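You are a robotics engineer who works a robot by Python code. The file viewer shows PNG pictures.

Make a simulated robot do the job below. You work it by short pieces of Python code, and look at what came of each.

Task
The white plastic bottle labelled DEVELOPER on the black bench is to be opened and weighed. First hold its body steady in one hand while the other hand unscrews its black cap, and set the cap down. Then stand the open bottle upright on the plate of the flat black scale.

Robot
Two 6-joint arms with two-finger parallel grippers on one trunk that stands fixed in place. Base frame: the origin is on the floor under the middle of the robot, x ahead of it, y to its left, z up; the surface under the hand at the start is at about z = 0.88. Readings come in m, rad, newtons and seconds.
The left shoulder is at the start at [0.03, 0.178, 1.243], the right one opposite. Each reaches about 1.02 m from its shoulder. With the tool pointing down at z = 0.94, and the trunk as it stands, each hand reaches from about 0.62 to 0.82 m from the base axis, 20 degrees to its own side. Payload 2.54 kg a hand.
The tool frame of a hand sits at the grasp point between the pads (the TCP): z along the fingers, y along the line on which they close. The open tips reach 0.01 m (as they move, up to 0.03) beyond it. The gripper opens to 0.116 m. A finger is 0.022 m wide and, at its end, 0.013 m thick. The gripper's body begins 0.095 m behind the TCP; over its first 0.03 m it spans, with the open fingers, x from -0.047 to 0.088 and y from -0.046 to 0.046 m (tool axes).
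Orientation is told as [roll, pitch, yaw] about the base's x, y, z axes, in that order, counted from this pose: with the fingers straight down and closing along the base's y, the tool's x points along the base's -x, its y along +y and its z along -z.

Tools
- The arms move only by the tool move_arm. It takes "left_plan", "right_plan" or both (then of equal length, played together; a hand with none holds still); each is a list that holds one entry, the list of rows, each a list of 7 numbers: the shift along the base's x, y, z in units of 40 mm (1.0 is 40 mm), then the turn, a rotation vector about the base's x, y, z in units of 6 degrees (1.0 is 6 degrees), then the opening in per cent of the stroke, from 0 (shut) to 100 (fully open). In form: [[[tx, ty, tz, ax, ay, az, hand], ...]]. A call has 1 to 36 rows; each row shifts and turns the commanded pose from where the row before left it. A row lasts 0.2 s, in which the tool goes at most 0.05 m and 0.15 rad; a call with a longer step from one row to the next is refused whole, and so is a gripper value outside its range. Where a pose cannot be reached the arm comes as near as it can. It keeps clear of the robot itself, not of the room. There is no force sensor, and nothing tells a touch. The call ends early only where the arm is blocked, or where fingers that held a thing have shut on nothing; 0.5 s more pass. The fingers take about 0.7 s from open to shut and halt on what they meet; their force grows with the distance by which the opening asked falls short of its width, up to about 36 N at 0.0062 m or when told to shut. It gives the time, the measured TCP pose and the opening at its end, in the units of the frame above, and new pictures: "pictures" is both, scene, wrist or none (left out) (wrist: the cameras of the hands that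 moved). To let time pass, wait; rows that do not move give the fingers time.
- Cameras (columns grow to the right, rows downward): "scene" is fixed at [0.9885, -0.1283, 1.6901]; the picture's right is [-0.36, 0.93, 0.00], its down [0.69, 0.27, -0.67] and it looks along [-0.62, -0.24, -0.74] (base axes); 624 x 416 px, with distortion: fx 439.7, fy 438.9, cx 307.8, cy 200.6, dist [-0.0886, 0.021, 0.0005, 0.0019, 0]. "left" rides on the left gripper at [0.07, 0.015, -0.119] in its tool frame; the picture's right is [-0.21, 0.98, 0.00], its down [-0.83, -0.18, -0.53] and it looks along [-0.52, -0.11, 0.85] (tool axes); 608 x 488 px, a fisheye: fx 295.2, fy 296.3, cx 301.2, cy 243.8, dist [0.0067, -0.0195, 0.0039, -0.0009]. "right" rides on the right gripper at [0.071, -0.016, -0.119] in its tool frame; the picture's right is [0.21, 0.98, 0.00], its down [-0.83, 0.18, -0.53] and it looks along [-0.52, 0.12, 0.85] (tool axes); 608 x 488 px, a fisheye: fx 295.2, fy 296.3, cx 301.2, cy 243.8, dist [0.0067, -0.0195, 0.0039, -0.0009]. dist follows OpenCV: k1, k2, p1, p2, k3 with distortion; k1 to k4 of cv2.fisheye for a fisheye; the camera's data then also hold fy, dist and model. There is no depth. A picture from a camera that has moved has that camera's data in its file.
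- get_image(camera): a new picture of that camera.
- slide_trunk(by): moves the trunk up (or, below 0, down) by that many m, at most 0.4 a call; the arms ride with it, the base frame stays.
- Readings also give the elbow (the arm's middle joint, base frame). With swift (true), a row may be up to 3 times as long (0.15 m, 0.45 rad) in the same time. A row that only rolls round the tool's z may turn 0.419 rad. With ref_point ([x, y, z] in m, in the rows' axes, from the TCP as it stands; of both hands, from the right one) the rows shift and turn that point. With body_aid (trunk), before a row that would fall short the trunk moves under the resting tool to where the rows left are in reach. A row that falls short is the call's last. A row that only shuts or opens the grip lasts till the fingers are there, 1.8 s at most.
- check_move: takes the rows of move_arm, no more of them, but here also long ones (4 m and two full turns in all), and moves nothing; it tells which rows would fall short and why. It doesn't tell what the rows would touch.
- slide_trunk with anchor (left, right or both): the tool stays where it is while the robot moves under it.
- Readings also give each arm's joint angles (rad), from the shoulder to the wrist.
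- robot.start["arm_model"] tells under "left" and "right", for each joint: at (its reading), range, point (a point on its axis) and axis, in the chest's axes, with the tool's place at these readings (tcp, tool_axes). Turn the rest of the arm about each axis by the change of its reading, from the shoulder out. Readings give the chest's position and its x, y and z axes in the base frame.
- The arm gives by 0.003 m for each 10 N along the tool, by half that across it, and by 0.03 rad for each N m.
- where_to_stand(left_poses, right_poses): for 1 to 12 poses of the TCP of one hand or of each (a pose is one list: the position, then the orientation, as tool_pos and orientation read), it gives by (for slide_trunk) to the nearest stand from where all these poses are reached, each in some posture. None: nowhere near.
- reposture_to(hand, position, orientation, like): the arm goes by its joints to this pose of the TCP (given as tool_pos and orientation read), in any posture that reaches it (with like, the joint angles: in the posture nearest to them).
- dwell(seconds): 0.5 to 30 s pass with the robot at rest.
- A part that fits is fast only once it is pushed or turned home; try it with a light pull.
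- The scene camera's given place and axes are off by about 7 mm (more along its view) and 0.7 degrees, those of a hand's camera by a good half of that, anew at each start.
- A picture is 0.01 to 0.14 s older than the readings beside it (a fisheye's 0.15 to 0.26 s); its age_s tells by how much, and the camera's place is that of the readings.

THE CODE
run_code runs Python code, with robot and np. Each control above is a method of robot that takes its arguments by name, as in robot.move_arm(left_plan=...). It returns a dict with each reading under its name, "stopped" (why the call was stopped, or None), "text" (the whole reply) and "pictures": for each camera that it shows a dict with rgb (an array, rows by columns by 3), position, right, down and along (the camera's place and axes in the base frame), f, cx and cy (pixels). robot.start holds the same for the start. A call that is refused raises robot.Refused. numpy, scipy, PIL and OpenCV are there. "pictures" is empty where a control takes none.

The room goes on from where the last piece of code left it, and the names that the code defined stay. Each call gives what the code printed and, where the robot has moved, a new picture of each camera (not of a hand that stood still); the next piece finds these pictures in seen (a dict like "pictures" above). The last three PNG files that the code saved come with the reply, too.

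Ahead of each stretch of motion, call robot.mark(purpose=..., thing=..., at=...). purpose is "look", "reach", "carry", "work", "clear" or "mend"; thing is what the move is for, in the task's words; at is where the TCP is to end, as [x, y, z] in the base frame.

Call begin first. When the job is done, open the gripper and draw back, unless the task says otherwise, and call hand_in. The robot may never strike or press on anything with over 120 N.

Request:
begin()

```text
The code runs in /workdir/runs/start0.
time: 0.0
left_tool_pos: [0.4792, -0.0908, 1.2103]
left_orientation: [-0.001, 0.001, -0.001]
left_grip_width: 0.1159
left_joint angles: [-0.538, 0.335, 0.0, 1.943, 0.002, 1.569, 0.536]
left_elbow: [0.131, 0.1191, 1.5761]
right_tool_pos: [0.2668, -0.397, 1.2786]
right_orientation: [0.0, 0.0, 0.001]
right_grip_width: 0.1161
right_joint angles: [0.749, -0.297, 0.0, 1.742, 0.002, 1.569, -0.749]
right_elbow: [-0.0474, -0.1071, 1.5834]
trunk travel left (down, up): [-0.291, 0.249]
chest position: [0.0014, -0.0008, 1.2417]
chest axes: [[1.0, 0.0, -0.0018], [0.0, 1.0, 0.001], [0.0018, -0.001, 1.0]]
at 0 s; pictures: scene, right, left
```

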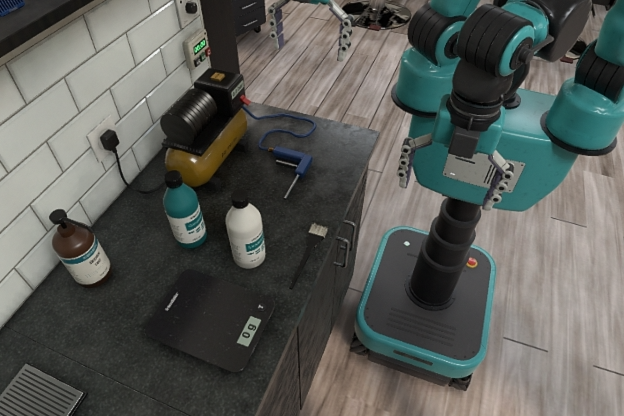

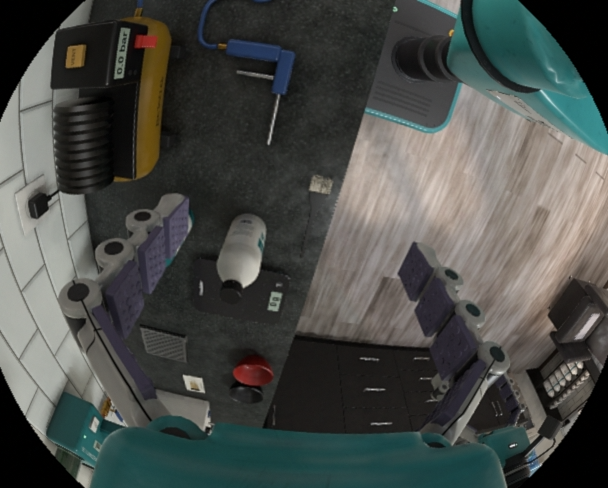

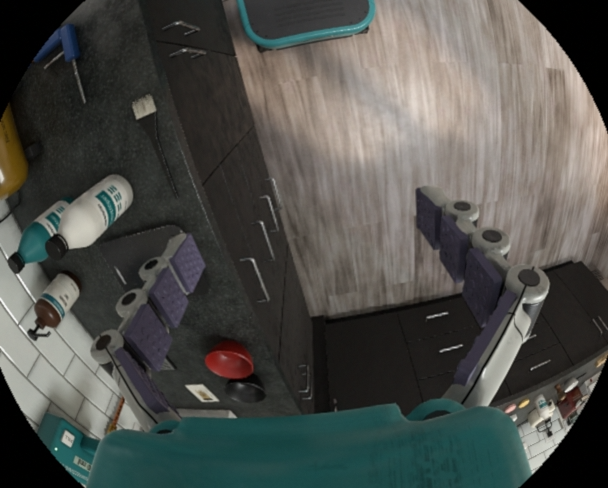

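```python
import cv2, json
from PIL import Image
S=robot.start
print(S.keys())
for k,v in S['pictures'].items():
    print(k,{a:(b if a!='rgb' else b.shape) for a,b in v.items()})
print(S['arm_model'])
def crop(p,box,sc,name):
    im=Image.fromarray(p['rgb'].astype(np.uint8)).crop(box)
    im=im.resize((im.width*sc,im.height*sc),Image.BICUBIC); im.save(name)
P0=S['pictures']
crop(P0['scene'],(130,150,350,390),4,'a.png')
crop(P0['right'],(170,160,350,340),5,'b.png')
crop(P0['left'],(0,140,220,360),4,'c.png')
```

```text
dict_keys(['stopped', 'text', 'time', 'left_tool_pos', 'left_orientation', 'left_grip_width', 'left_joint angles', 'left_elbow', 'right_tool_pos', 'right_orientation', 'right_grip_width', 'right_joint angles', 'right_elbow', 'trunk travel left (down, up)', 'chest position', 'chest axes', 'pictures', 'arm_model'])
scene {'position': array([ 0.9885, -0.1283,  1.6901]), 'right': array([-0.3627,  0.9319,  0.    ]), 'down': array([ 0.6915,  0.2691, -0.6704]), 'along': array([-0.6247, -0.2431, -0.742 ]), 'f': 439.7, 'cx': 307.8, 'cy': 200.6, 'fy': 438.9, 'dist': array([-0.0886,  0.021 ,  0.0005,  0.0019,  0.    ]), 'model': 'radial', 'age_s': 0.08, 'rgb': (416, 624, 3)}
right {'position': array([ 0.1945, -0.4128,  1.3978]), 'right': array([-0.2136,  0.9769,  0.0012]), 'down': array([0.8261, 0.18  , 0.5341]), 'along': array([ 0.5215,  0.115 , -0.8454]), 'f': 295.2, 'cx': 301.2, 'cy': 243.8, 'fy': 296.3, 'dist': array([ 0.0067, -0.0195,  0.0039, -0.0009]), 'model': 'fisheye', 'age_s': 0.166, 'rgb': (488, 608, 3)}
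left {'position': array([ 0.4081, -0.0741,  1.3303]), 'right': array([ 2.157e-01,  9.764e-01, -7.000e-04]), 'down': array([ 0.8251, -0.1819,  0.535 ]), 'along': array([ 0.5223, -0.1161, -0.8448]), 'f': 295.2, 'cx': 301.2, 'cy': 243.8, 'fy': 296.3, 'dist': array([ 0.0067, -0.0195,  0.0039, -0.0009]), 'model': 'fisheye', 'age_s': 0.239, 'rgb': (488, 608, 3)}
{'left': {'at': [-0.53739, 0.3351, 0.0, 1.94325, 0.00122, 1.56853, 0.53617], 'range': [[-2.25147, 2.25147], [-0.90757, 1.46608], [0.0, 0.0], [0.48869, 2.9147], [-2.86234, 2.86234], [-2.00713, 2.00713], [-3.00197, 3.00197]], 'point': [[0.0281, 0.1793, -0.1626], [0.0278, 0.1794, 0.0012], [0.0575, 0.1617, 0.1014], [0.127, 0.1203, 0.3354], [0.3884, -0.0355, 0.2172], [0.4743, -0.0867, 0.2174], [0.4745, -0.0869, 0.1524]], 'axis': [[-0.0018, 0.001, 1.0], [0.0, 0.0, 0.0], [0.0, 0.0, 0.0], [0.0, 0.0, 0.0], [-0.859, 0.5119, -0.0021], [0.5119, 0.859, -0.0013], [-0.0032, 0.0033, 1.0]], 'slides': [False, False, False, False, False, False, False], 'tcp': [0.4751, -0.0875, -0.0276], 'tool_axes': [[-1.0, 0.0012, -0.0032], [0.0012, 1.0, -0.0033], [0.0032, -0.0033, -1.0]]}, 'right': {'at': [0.74892, -0.29723, 0.0, 1.74097, 0.00105, 1.56923, -0.7491], 'range': [[-2.25147, 2.25147], [-0.90757, 1.46608], [0.0, 0.0], [0.48869, 2.9147], [-2.86234, 2.86234], [-2.00713, 2.00713], [-3.00197, 3.00197]], 'point': [[0.028, -0.177, -0.1622], [0.0278, -0.1768, 0.0016], [0.0048, -0.1556, 0.1029], [-0.0487, -0.1059, 0.3394], [0.187, -0.325, 0.2848], [0.2602, -0.3931, 0.285], [0.2605, -0.3932, 0.22]], 'axis': [[0.0018, -0.001, -1.0], [0.0, 0.0, 0.0], [0.0, 0.0, 0.0], [0.0, 0.0, 0.0], [0.7324, -0.6809, 0.002], [0.6809, 0.7324, 0.0016], [0.0037, -0.0013, -1.0]], 'slides': [False, False, False, False, False, False, False], 'tcp': [0.2611, -0.3934, 0.04],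 'tool_axes': [[-1.0, -0.0001, -0.0037], [-0.0001, 1.0, -0.0013], [0.0037, -0.0013, -1.0]]}}
at 0 s; pictures: a.png, b.png, c.png
```

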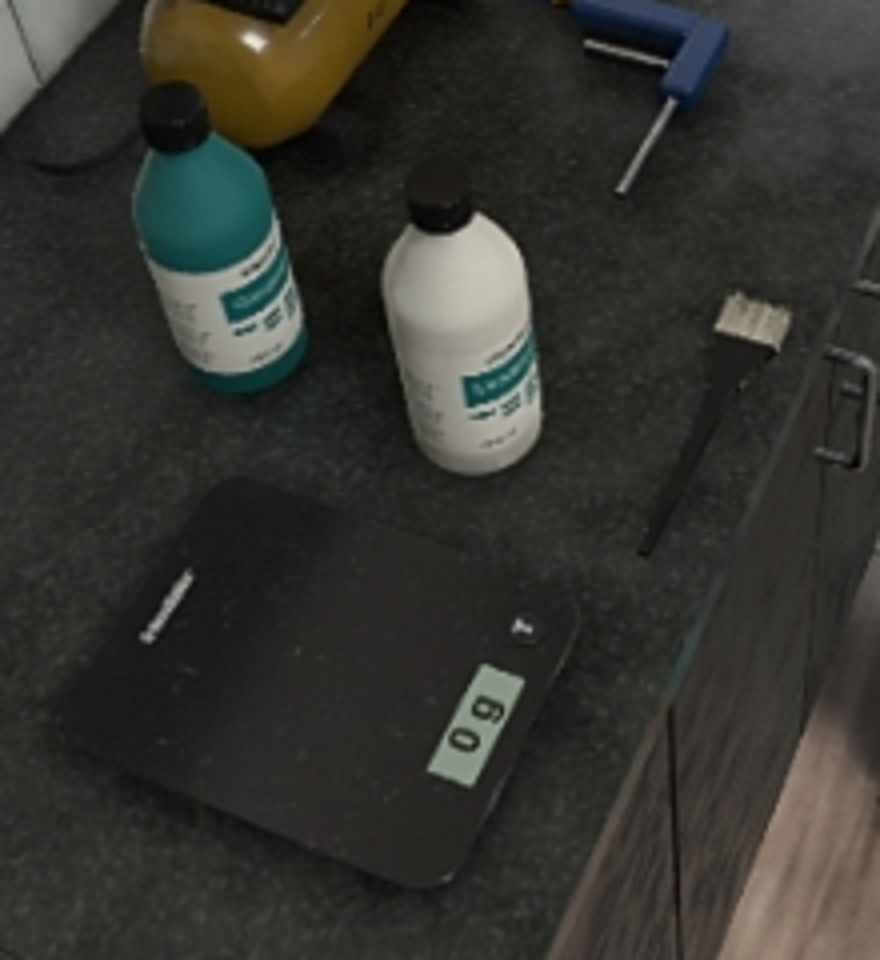

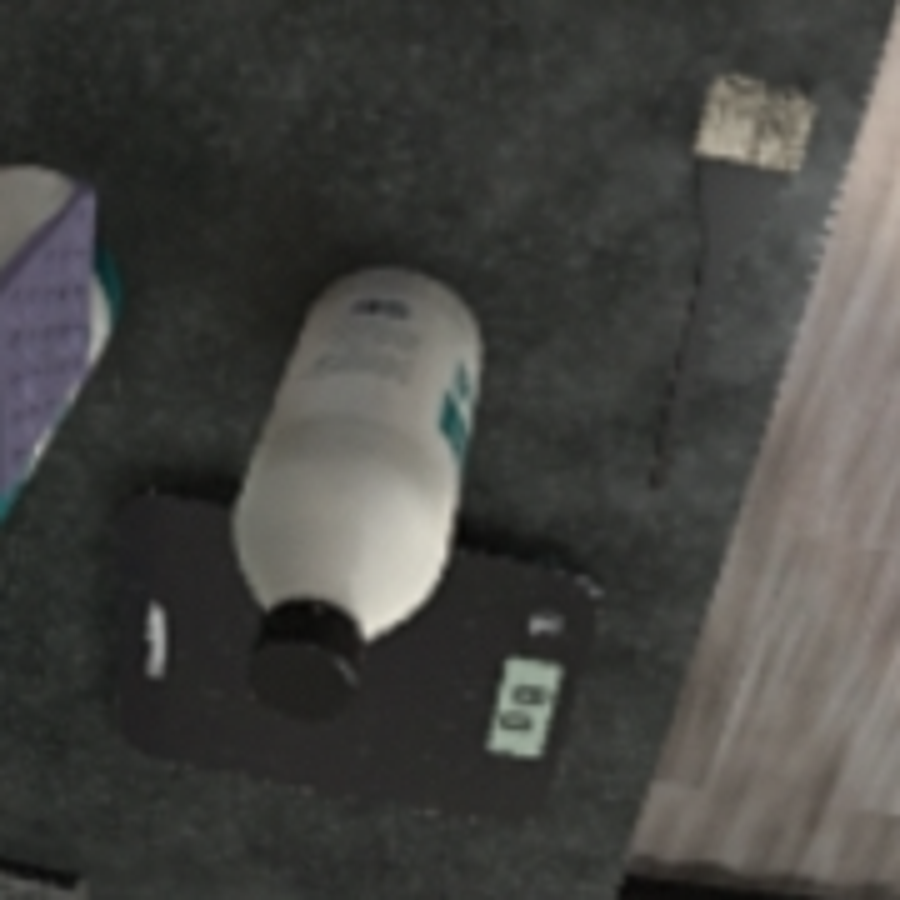

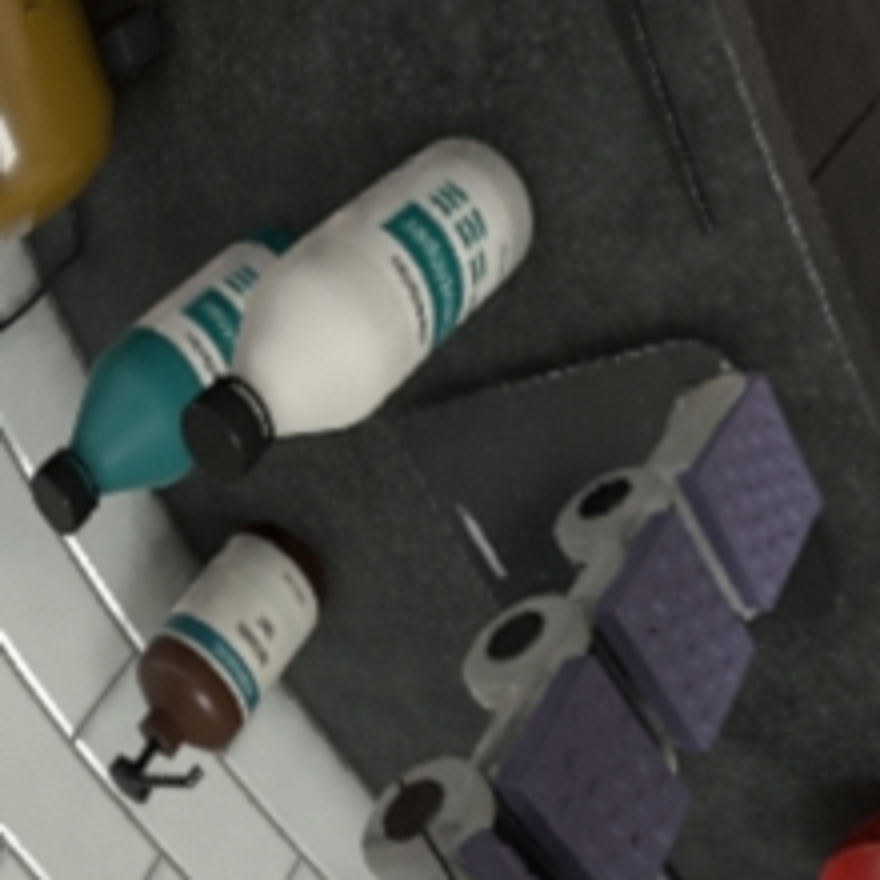

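```python
from scipy.spatial.transform import Rotation as Rot
from scipy.optimize import least_squares
def KM(p): return np.array([[p['f'],0,p['cx']],[0,p['fy'],p['cy']],[0,0,1.]])
def RM(p): return np.array([p['right'],p['down'],p['along']]).T
def ray(p,uv):
    a=np.array(uv,float).reshape(1,1,2)
    if p['model']=='fisheye': n=cv2.fisheye.undistortPoints(a,KM(p),np.array(p['dist'],float))
    else: n=cv2.undistortPoints(a,KM(p),np.array(p['dist'],float))
    d=RM(p)@np.array([*n.ravel(),1]); return np.array(p['position'],float),d/np.linalg.norm(d)
def proj(p,X):
    X=np.atleast_2d(X).astype(float); c=(X-p['position'])@RM(p)
    if p['model']=='fisheye':
        r=np.hypot(c[:,0],c[:,1]); th=np.arctan2(r,c[:,2]); k=p['dist']
        td=th*(1+k[0]*th**2+k[1]*th**4+k[2]*th**6+k[3]*th**8)
        return np.c_[p['f']*td*c[:,0]/r+p['cx'],p['fy']*td*c[:,1]/r+p['cy']]
    u,_=cv2.projectPoints(c,np.zeros(3),np.zeros(3),KM(p),np.array(p['dist'],float)); return u.reshape(-1,2)
def onz(p,uv,z):
    o,d=ray(p,uv); return o+d*(z-o[2])/d[2]
def tri(obs):
    A=np.zeros((3,3));b=np.zeros(3);rs=[ray(p,uv) for p,uv in obs]
    for o,d in rs:
        M=np.eye(3)-np.outer(d,d);A+=M;b+=M@o
    X=np.linalg.solve(A,b)
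    return X.round(4),[round(float(np.linalg.norm(np.cross(X-o,d))),4) for o,d in rs]
s,r,l=P0['scene'],P0['right'],P0['left']
fs=lambda x,y:(130+x/4-.5,150+y/4-.5)
fr=lambda x,y:(170+x/5-.5,160+y/5-.5)
fl=lambda x,y:(0+x/4-.5,140+y/4-.5)
print('cap top',tri([(s,fs(438,178)),(r,fr(304,677)),(l,fl(213,437))]))
print('teal cap',tri([(s,fs(171,103)),(l,fl(52,497))]))
print('logo',tri([(s,fs(167,605)),(r,fr(155,640)),(l,fl(482,541))]))
print('T',tri([(s,fs(522,627)),(r,fr(545,623))]))
print('disp',tri([(s,fs(476,725)),(r,fr(525,708))]))
print('brush tip',tri([(s,fs(644,553)),(r,fr(655,487)),(l,fl(710,228))]))
print('brush head',tri([(s,fs(752,320)),(r,fr(755,122)),(l,(144,106))]))
print('nozzle',tri([(s,fs(621,192)),(r,(269,143)),(l,(84,101))]))
print('pump',tri([(s,(57,215)),(l,fl(130,778))]))
for n,q in dict(c1=(228,470),c2=(590,585),c3=(440,900),c4=(45,725),e1=(550,958),e2=(878,210)).items(): print(n,onz(s,fs(*q),0.895))
```

```text
cap top (array([ 0.5026, -0.4554,  1.0741]), [0.0036, 0.0027, 0.0036])
teal cap (array([ 0.5012, -0.613 ,  1.0686]), [0.0008, 0.0008])
logo (array([ 0.6765, -0.55  ,  0.8878]), [0.0026, 0.0021, 0.0038])
T (array([ 0.6205, -0.3729,  0.8937]), [0.002, 0.002])
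disp (array([ 0.6762, -0.3725,  0.8912]), [0.0013, 0.0013])
brush tip (array([ 0.5486, -0.3358,  0.8729]), [0.0037, 0.0021, 0.0045])
brush head (array([ 0.378 , -0.3359,  0.8725]), [0.0053, 0.0027, 0.0048])
nozzle (array([ 0.3184, -0.4456,  0.8825]), [0.0048, 0.0033, 0.0038])
pump (array([ 0.675 , -0.7626,  1.0676]), [0.0026, 0.0026])
c1 [ 0.59489474 -0.56312456  0.895     ]
c2 [ 0.58687645 -0.35230008  0.895     ]
c3 [ 0.76147488 -0.35005363  0.895     ]
c4 [ 0.75777328 -0.56900601  0.895     ]
e1 [ 0.76677861 -0.29272128  0.895     ]
e2 [ 0.28704943 -0.29381101  0.895     ]
at 0 s; pictures: none, as the robot has not moved
```

```python
def circ(c,rad,z,n=60):
    t=np.linspace(0,2*np.pi,n); return np.c_[c[0]+rad*np.cos(t),c[1]+rad*np.sin(t),np.full(n,z)]
def overlay(p,box,sc,name,curves=(),gam=0.7,pts=()):
    im=Image.fromarray((255*(p['rgb']/255.)**gam).astype(np.uint8)).crop(box)
    im=np.array(im.resize((im.width*sc,im.height*sc),Image.BICUBIC))
    for X in curves:
        u=(proj(p,X)+.5-np.array(box[:2]))*sc
        cv2.polylines(im,[u.round().astype(np.int32)],False,(255,0,0),1,cv2.LINE_AA)
    for X in pts:
        u=(proj(p,X)[0]+.5-np.array(box[:2]))*sc
        cv2.drawMarker(im,tuple(int(a) for a in u.round()),(0,255,0),cv2.MARKER_CROSS,14,1)
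    Image.fromarray(im).save(name)
B=np.array([0.5026,-0.4554])
cur=[circ(B,.017,1.074),circ(B,.017,1.054),circ(B,.036,0.88),circ(B,.036,1.01)]
overlay(s,(205,180,285,280),10,'a.png',cur)
overlay(r,(200,205,290,315),9,'b.png',cur)
overlay(l,(35,165,145,270),9,'c.png',cur)
```

```text
at 0 s; pictures: a.png, b.png, c.png
```

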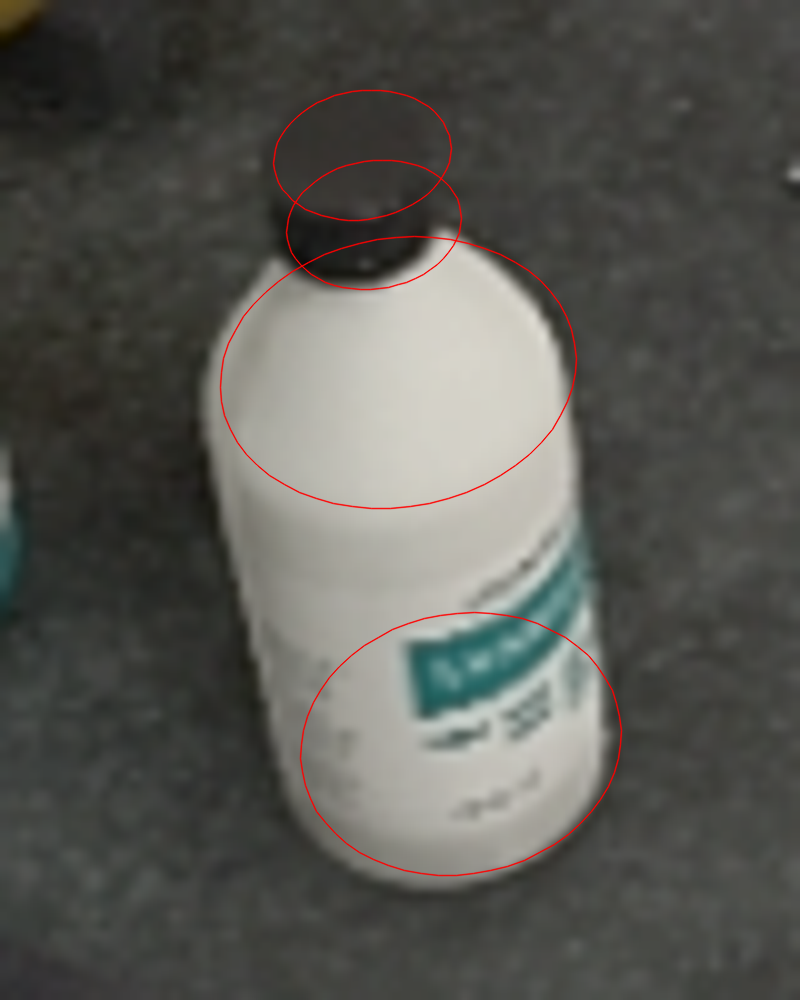

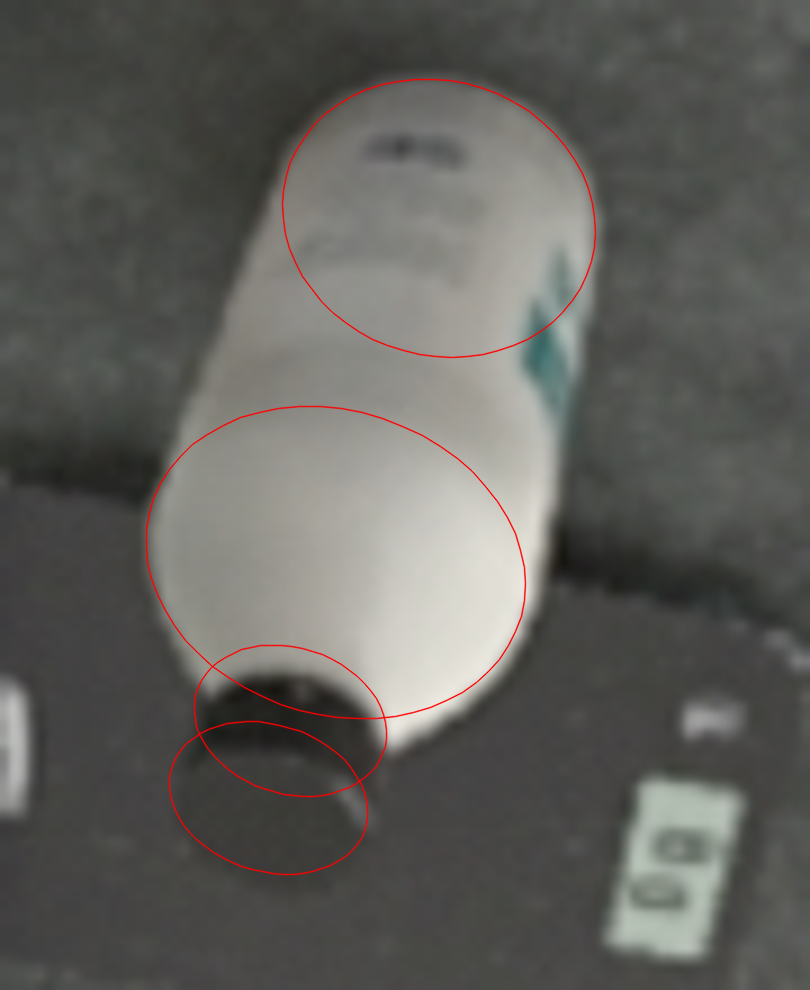

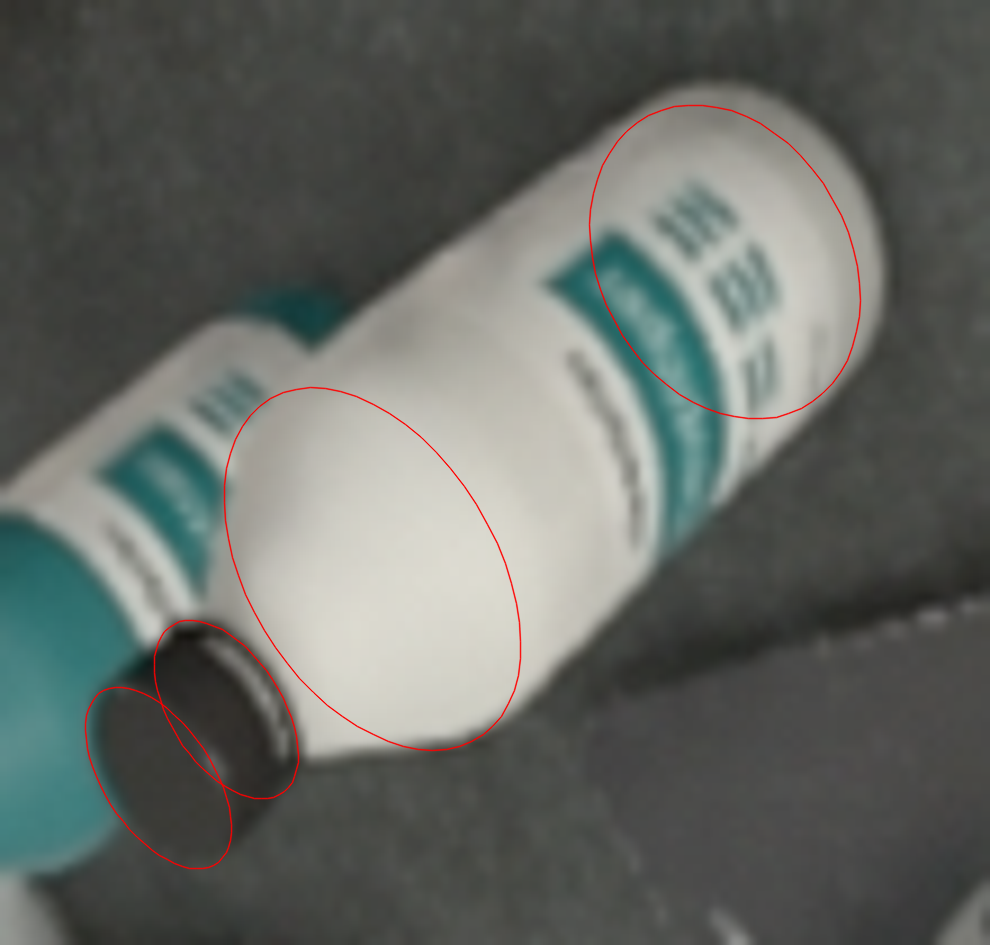

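```python
overlay(r,(50,180,210,360),6,'a.png',gam=0.8)
overlay(r,(380,225,520,400),6,'b.png',gam=0.8)
overlay(s,(0,0,390,260),3,'c.png',gam=0.7,pts=[[0.37,-0.53,0.877],[0.676,-0.46,0.892]])
for z in (1.3,1.35,1.4,1.45): print('shelf',z,onz(s,(0,62),z).round(3),onz(s,(103,0),z).round(3))
print('wall',onz(s,(60,262),0.877),onz(s,(0,328),0.877))
print('tank',onz(s,(205,183),0.92),onz(s,(245,125),0.92),onz(r,(158,170),0.93),onz(r,(170,30),0.93))
print('gun',onz(s,(308,165),0.885),onz(s,(275,151),0.885),onz(s,(285,197),0.885))
```

```text
shelf 1.3 [ 0.547 -0.898  1.3  ] [ 0.272 -0.888  1.3  ]
shelf 1.35 [ 0.603 -0.799  1.35 ] [ 0.363 -0.79   1.35 ]
shelf 1.4 [ 0.66  -0.701  1.4  ] [ 0.455 -0.693  1.4  ]
shelf 1.45 [ 0.717 -0.602  1.45 ] [ 0.547 -0.596  1.45 ]
wall [ 0.68435457 -0.85258369  0.877     ] [ 0.86340213 -0.857619    0.877     ]
tank [ 0.37745871 -0.6380487   0.92      ] [ 0.13666772 -0.64945559  0.92      ] [ 0.38647895 -0.63015301  0.93      ] [ 0.14205826 -0.63359314  0.93      ]
gun [ 0.19112274 -0.43804114  0.885     ] [ 0.1715439  -0.54320986  0.885     ] [ 0.31997772 -0.44931074  0.885     ]
at 0 s; pictures: a.png, b.png, c.png
```

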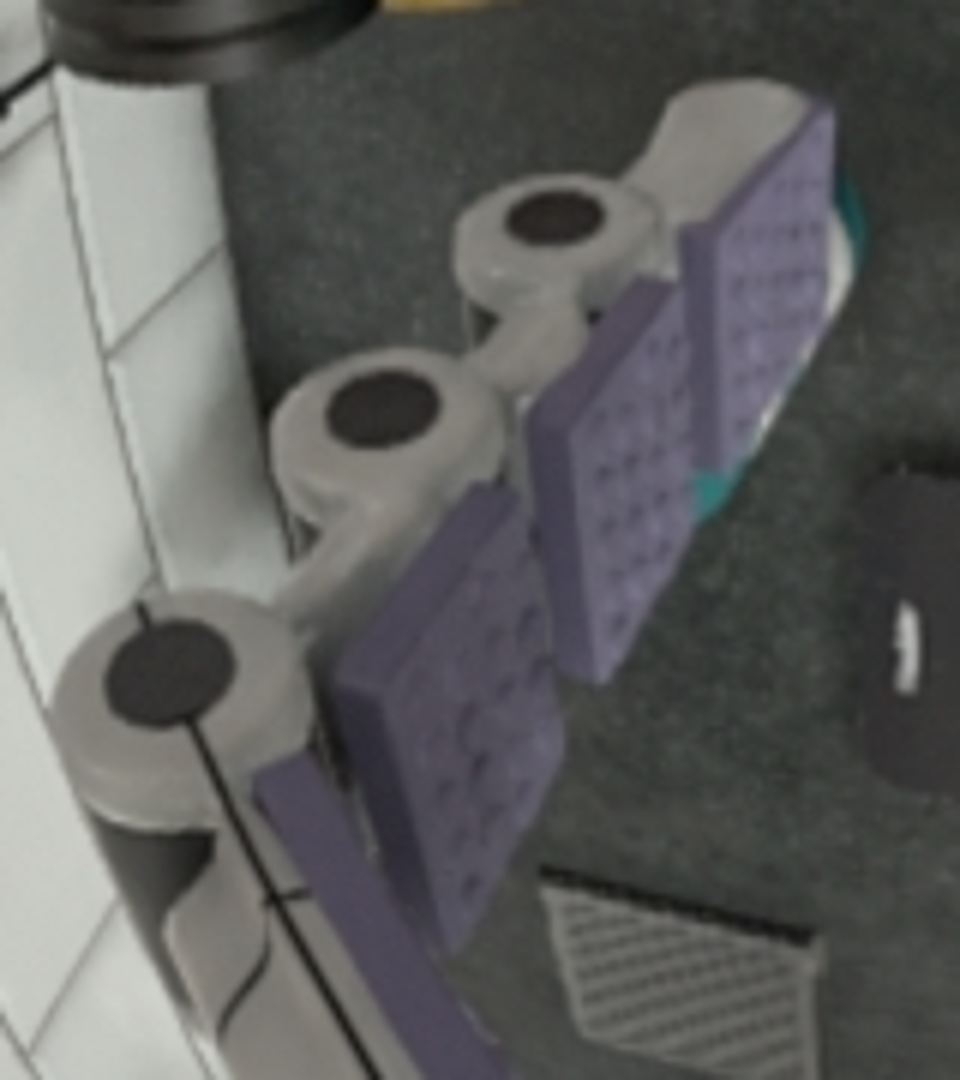

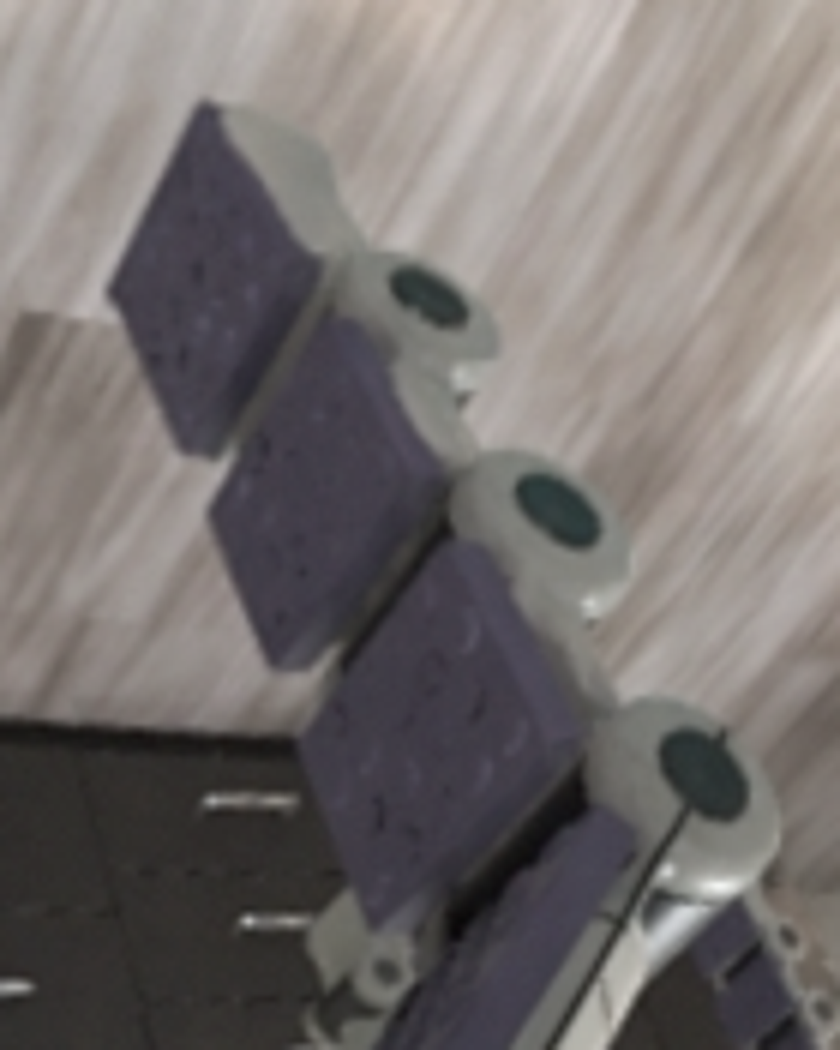

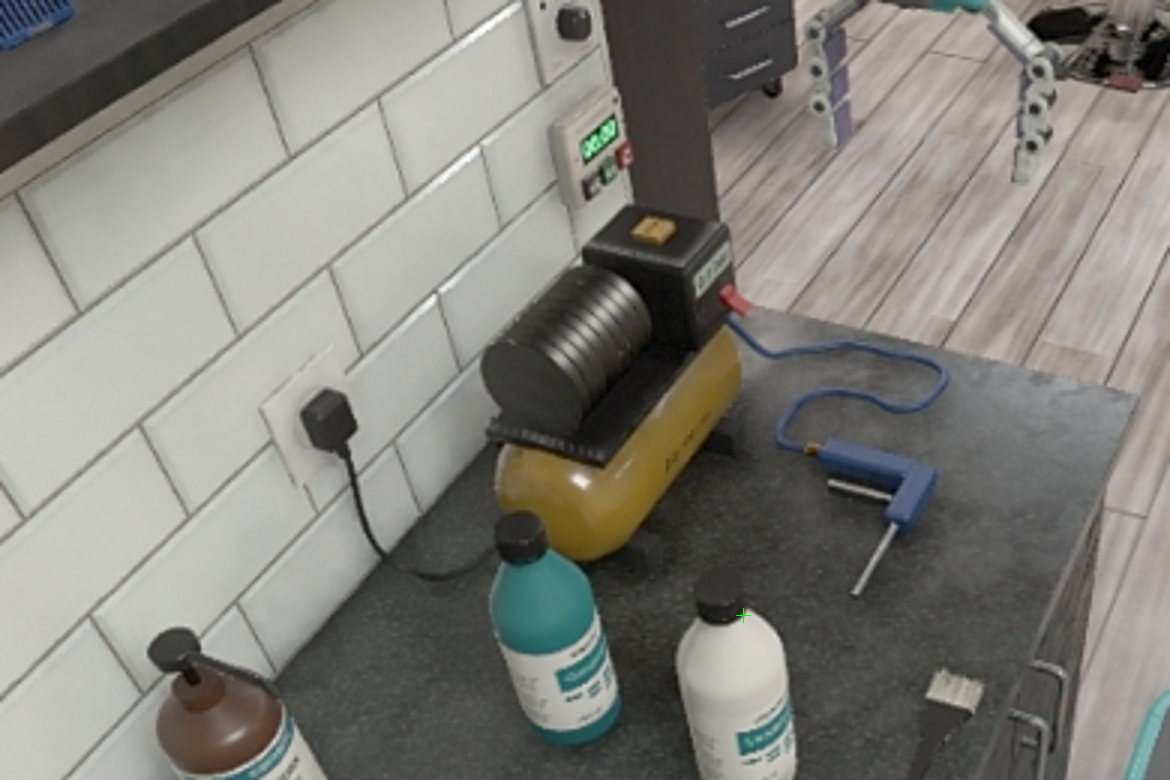

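```python
R0=np.diag([-1.,1,-1])
def o2R(o): return Rot.from_euler('xyz',o).as_matrix()@R0
def R2o(R): return Rot.from_matrix(R@R0.T).as_euler('xyz')
def toolray(p,uv,st,h):
    o,d=ray(p,uv);R=o2R(st[h+'_orientation']);t=np.array(st[h+'_tool_pos']); return R.T@(o-t),R.T@d
def ony(p,uv,st,h,y):
    o,d=toolray(p,uv,st,h); return (o+d*(y-o[1])/d[1]).round(4)
fa=lambda x,y:(50+x/6-.5,180+y/6-.5); fb=lambda x,y:(380+x/6-.5,225+y/6-.5)
for q in [(834,105),(826,318),(716,236),(722,470),(572,425),(600,684),(380,685),(452,950)]: print('A',ony(r,fa(*q),S,'right',-.058))
for q in [(203,100),(108,295),(300,258),(187,455),(415,478),(275,668),(548,745),(372,935)]: print('B',ony(r,fb(*q),S,'right',.058))
def Rside(az,t): return Rot.from_euler('z',az,degrees=True).as_matrix()@Rot.from_euler('y',-(90-t),degrees=True).as_matrix()@R0
def Rdown(yaw): return Rot.from_euler('z',yaw).as_matrix()@R0
def mkrows(p0,Ra,poses,grips):
    rows=[];p=np.array(p0,float);R=Ra
    for (q,Q),g in zip(poses,grips):
        rv=Rot.from_matrix(Q@R.T).as_rotvec()
        rows.append([*((np.array(q)-p)/0.04),*(np.degrees(rv)/6),g]);p=np.array(q,float);R=Q
    return [[[float(a) for a in x] for x in rows]]
Lp,LR=np.array(S['left_tool_pos']),o2R(S['left_orientation'])
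Rp,RR=np.array(S['right_tool_pos']),o2R(S['right_orientation'])
for az,t in [(-60,22),(-65,22),(-55,22)]:
    d=np.array([np.cos(np.radians(az)),np.sin(np.radians(az)),0]);G=np.array([*B,0.96]);Q=Rside(az,t)
    ps=[(G-0.11*d+[0,0,.03],Q),(G,Q),(G+[0,0,.05],Q),([0.676,-0.47,1.01],Q),([0.676,-0.47,.975],Q),(np.array([0.676,-0.47,1.0])-0.12*d,Q)]
    print(az,t,robot.check_move(left_plan=mkrows(Lp,LR,ps,[100]*6))['text'])
ps=[(Rp+(np.array([*B,1.15])-Rp)*k/3,Rdown(-3.4*k/3)) for k in (1,2,3)]+[([*B,1.08],Rdown(-3.4+5.75*k/4)) for k in range(5)]+[([*B,1.13],Rdown(2.35)),([.38,-.52,1.12],Rdown(1.4)),([.38,-.52,1.0],Rdown(0.5)),([.38,-.52,.95],Rdown(0.5)),([.38,-.52,.90],Rdown(0.5))]
print(robot.check_move(right_plan=mkrows(Rp,RR,ps,[100]*len(ps)))['text'])
```

```text
A [ 0.0085 -0.058   0.0079]
A [-0.0115 -0.058   0.0072]
A [ 0.01   -0.058  -0.0178]
A [-0.0098 -0.058  -0.0181]
A [ 0.0102 -0.058  -0.0415]
A [-0.0099 -0.058  -0.0421]
A [ 0.0111 -0.058  -0.0656]
A [-0.009  -0.058  -0.0659]
B [0.0094 0.058  0.0055]
B [-0.0127  0.058   0.0059]
B [ 0.01    0.058  -0.0183]
B [-0.011   0.058  -0.0178]
B [ 0.0098  0.058  -0.0426]
B [-0.0105  0.058  -0.0415]
B [ 0.01    0.058  -0.0658]
B [-0.0104  0.058  -0.0653]
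-60 22 left hand would fall short: row 1, 2 (row 1: joint 3 at its end (1 is at the shoulder); short by 0.053 m and 0.227 rad; another posture of the arm reaches the last pose; with body_aid the robot looks for a place from which the rows are in reach)
-65 22 left hand would fall short: row 1, 5 (row 1: joint 3 at its end (1 is at the shoulder); short by 0.047 m and 0.209 rad; another posture of the arm reaches the last pose; with body_aid the robot looks for a place from which the rows are in reach)
-55 22 left hand would fall short: row 1, 2 (row 1: joint 3 at its end (1 is at the shoulder); short by 0.055 m and 0.244 rad; another posture of the arm reaches the last pose; with body_aid the robot looks for a place from which the rows are in reach)
every row is in reach
at 0 s; pictures: scene
```

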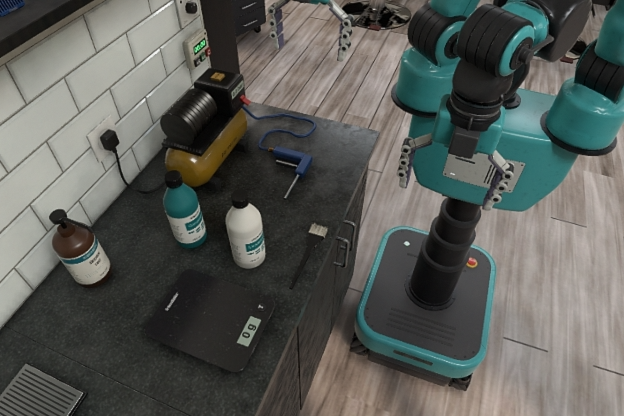

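```python
def ease(n,a=0.2):
    t=(np.arange(n)+.5)/n; v=np.minimum(1,np.minimum(t,1-t)/a); return np.cumsum(v)/v.sum()
AZ,TL=-57,30
QL=Rside(AZ,TL); zl=QL[:,2]
G=np.array([*B,0.965])
n=30;u=ease(n,0.18)
preL=G-0.10*zl; preR=np.array([*B,1.14]); Y0=-3.4
lp=[(Lp+(preL-Lp)*k,Rside(AZ*k,90+(TL-90)*k)) for k in u]
rp=[(Rp+(preR-Rp)*np.array([k,k,k**1.6]),Rdown(Y0*k)) for k in u]
lplan=mkrows(Lp,LR,lp,[100]*n); rplan=mkrows(Rp,RR,rp,[100-52*min(1,2*k) for k in u])
print(np.abs(np.array(rplan[0])[:,5]).max()*np.radians(6))
print(robot.check_move(left_plan=lplan,right_plan=rplan)['text'])
lp2=[lp[9],lp[19],lp[-1],(G,QL)]+[(G,QL)]*10+[(G+[0,0,.05],QL),([0.676,-0.47,1.015],QL),([0.676,-0.47,.975],QL),(np.array([0.676,-0.47,.98])-0.14*zl,QL)]
rp2=[rp[9],rp[19],rp[-1],rp[-1]]+[([*B,1.08],Rdown(-3.4+5.75*k/4)) for k in range(5)]+[([*B,1.13],Rdown(2.35)),([.38,-.52,1.12],Rdown(1.4)),([.38,-.52,1.0],Rdown(0.5)),([.38,-.52,.95],Rdown(0.5)),([.38,-.52,.90],Rdown(0.5))]+[([.36,-.52,1.1],Rdown(0.5))]*4
print(robot.check_move(left_plan=mkrows(Lp,LR,lp2,[100]*18),right_plan=mkrows(Rp,RR,rp2,[48]*18))['text'])
```

```text
0.13804511278195544
every row is in reach
every row is in reach
at 0 s; pictures: scene
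```

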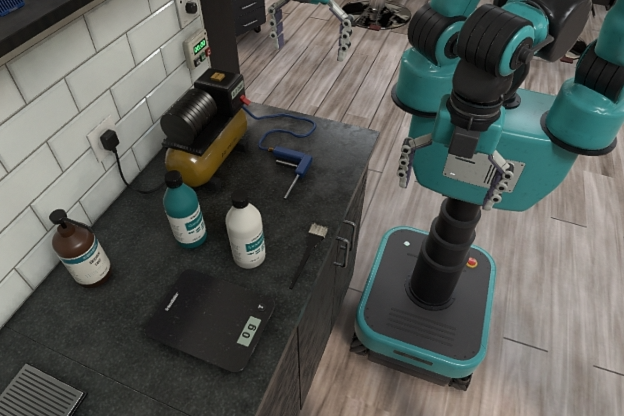

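```python
robot.mark(purpose="reach",thing="white DEVELOPER bottle",at=[float(a) for a in G])
st=robot.move_arm(left_plan=lplan,right_plan=rplan)
print(st['text'])
CL=[preL.copy(),QL.copy()];CR=[preR.copy(),Rdown(Y0)]
S1=st
```

```text
time: 7.4
left_tool_pos: [0.455, -0.3821, 1.0173]
left_orientation: [-0.006, -1.045, -0.987]
left_grip_width: 0.1159
left_joint angles: [-0.894, 0.935, 0.0, 2.822, 0.171, 0.532, -0.195]
left_elbow: [0.2096, -0.0419, 1.4558]
right_tool_pos: [0.4984, -0.4559, 1.1415]
right_orientation: [-0.002, -0.002, 2.881]
right_grip_width: 0.056
right_joint angles: [0.532, 0.475, 0.0, 2.112, 0.002, 1.571, 2.869]
right_elbow: [0.1683, -0.2594, 1.5572]
left joints allow a turn about the tool's z of: [2.793, -3.142]
right joints allow a turn about the tool's z of: [0.0, -5.76]
trunk travel left (down, up): [-0.291, 0.249]
chest position: [0.0026, -0.0023, 1.2423]
chest axes: [[1.0, 0.0, -0.0024], [0.0, 1.0, 0.0021], [0.0024, -0.0021, 1.0]]
at 7 s; pictures: scene, right, left
```

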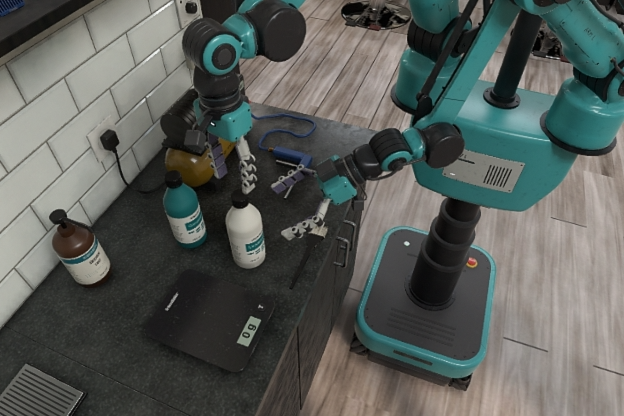

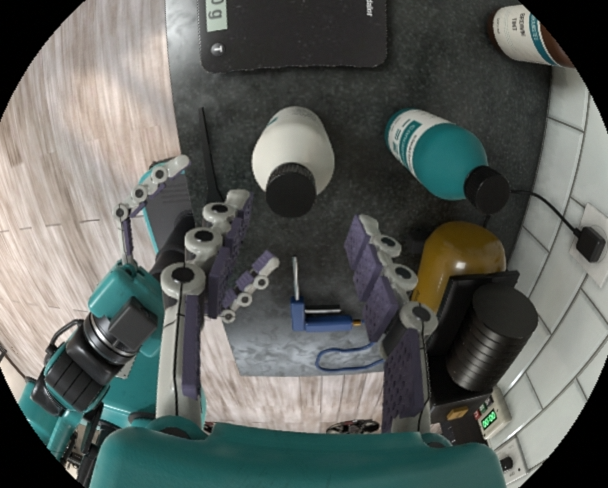

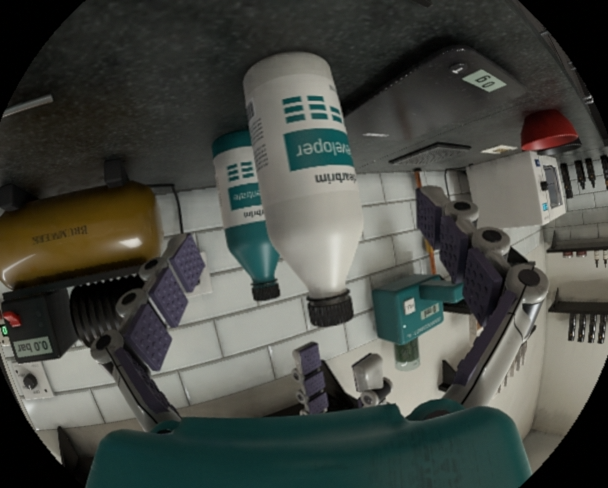

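```python
P1=dict(seen); r1,l1,s1=P1['right'],P1['left'],P1['scene']
cur=[circ(B,.016,1.073),circ(B,.016,1.054),circ(B,.037,0.877),circ(B,.037,1.005)]
overlay(r1,(215,90,395,270),5,'a.png',cur,gam=.6)
overlay(l1,(220,35,400,345),4,'b.png',cur,gam=.7)
overlay(l1,(270,270,410,420),7,'c.png',cur,gam=.6)
print(r1['position'],l1['position'])
```

```text
[ 0.5725 -0.4588  1.2595] [ 0.3899 -0.257   1.015 ]
at 7 s; pictures: a.png, b.png, c.png
```

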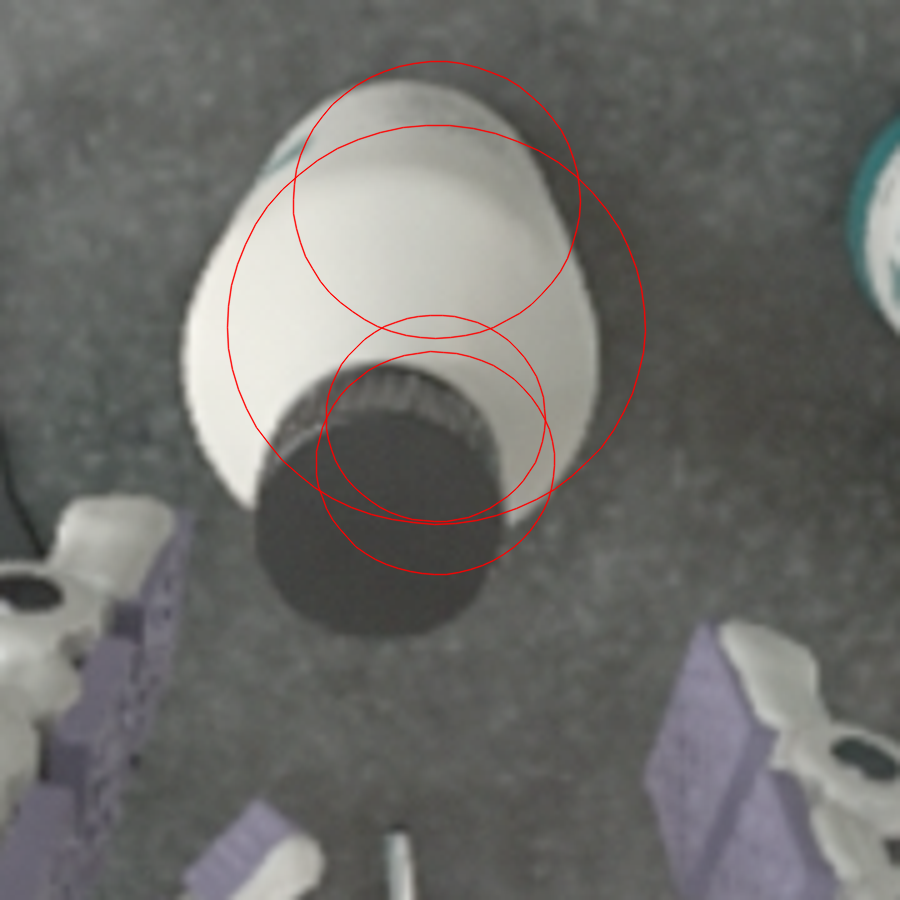

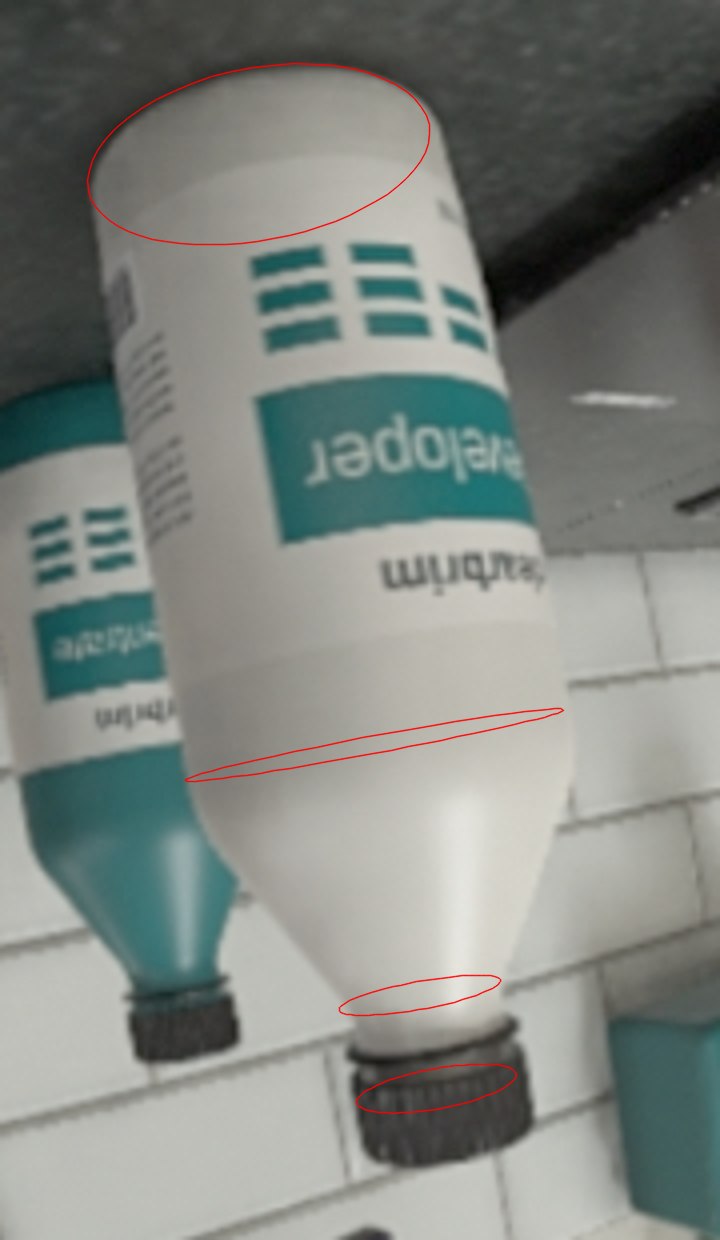

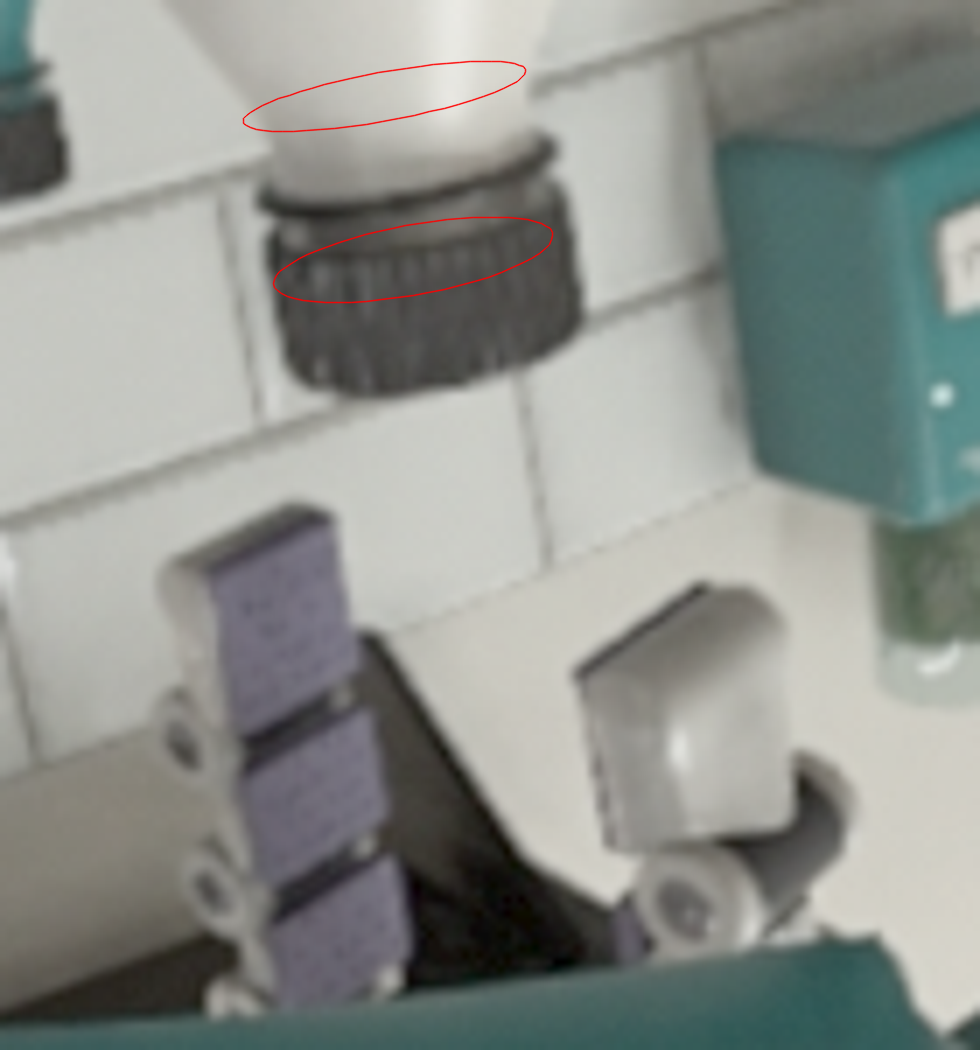

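```python
fa=lambda x,y:(215+x/5-.5,90+y/5-.5); fb=lambda x,y:(220+x/4-.5,35+y/4-.5); fc=lambda x,y:(270+x/7-.5,270+y/7-.5)
print('R tips',ony(r1,fa(191,512),S1,'right',-.028),ony(r1,fa(703,623),S1,'right',.028),ony(r1,fa(643,778),S1,'right',.028),ony(r1,fa(757,728),S1,'right',.028))
print('cap top',tri([(r1,fa(379,522)),(l1,fc(437,345))]))
for z in (1.08,1.085,1.09):
    print(z,onz(r1,fa(379,522),z),np.linalg.norm(onz(r1,fa(255,522),z)-onz(r1,fa(503,522),z)))
Rr=o2R(S1['right_orientation']);tr=np.array(S1['right_tool_pos'])
Rl=o2R(S1['left_orientation']);tl=np.array(S1['left_tool_pos'])
def pad(t,R,y,z1,z0): return t+np.array([[-.01,y,z1],[.01,y,z1],[.01,y,z0],[-.01,y,z0],[-.01,y,z1]])@R.T
C=tri([(r1,fa(379,522)),(l1,fc(437,345))])[0]
cur=[circ(C,.016,C[2]),circ(C,.016,C[2]-.017),circ(C,.0365,0.88),circ(C,.0365,1.015)]+[pad(tr,Rr,y,.024,0) for y in(-.028,.028)]+[pad(tl,Rl,y,.007,-.018) for y in(-.058,.058)]
overlay(l1,(270,270,410,420),7,'c.png',cur,gam=.6)
overlay(r1,(150,90,395,300),4,'a.png',cur,gam=.6)
overlay(s1,(195,130,345,280),6,'b.png',cur,gam=.6)
print('T',tri([(r1,(217,48)),(l1,(457,69))]),tri([(r1,(217,48)),(r,fr(545,623))]))
print('nozzle',tri([(r1,fa(397,830)),(l1,(52,99))]),tri([(r1,fa(397,830)),(r,(269,143))]))
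for q in [(191,235),(205,264)]: print('L',ony(l1,q,S1,'left',-.058))
for q in [(417,189),(417,228)]: print('L',ony(l1,q,S1,'left',.058))
```

```text
R tips [ 0.0144 -0.028   0.0142] [0.0081 0.028  0.0266] [-0.0144  0.028   0.0292] [ 0.0108  0.028  -0.0007]
cap top (array([ 0.4988, -0.4477,  1.0814]), [0.0005, 0.0005])
1.08 [ 0.49768582 -0.44783724  1.08      ] 0.0326599280227291
1.085 [ 0.49976978 -0.44814261  1.085     ] 0.031750180724045826
1.09 [ 0.50185374 -0.44844798  1.09      ] 0.03084043342536251
T (array([ 0.6174, -0.3624,  0.9   ]), [0.0008, 0.0008]) (array([ 0.6164, -0.3668,  0.9005]), [0.005, 0.005])
nozzle (array([ 0.32  , -0.4357,  0.8949]), [0.001, 0.001]) (array([ 0.3184, -0.4389,  0.8914]), [0.0034, 0.0034])
L [ 0.0125 -0.058   0.0059]
L [-0.0069 -0.058   0.0066]
L [0.0126 0.058  0.0071]
L [-0.0104  0.058   0.0089]
at 7 s; pictures: c.png, a.png, b.png
```

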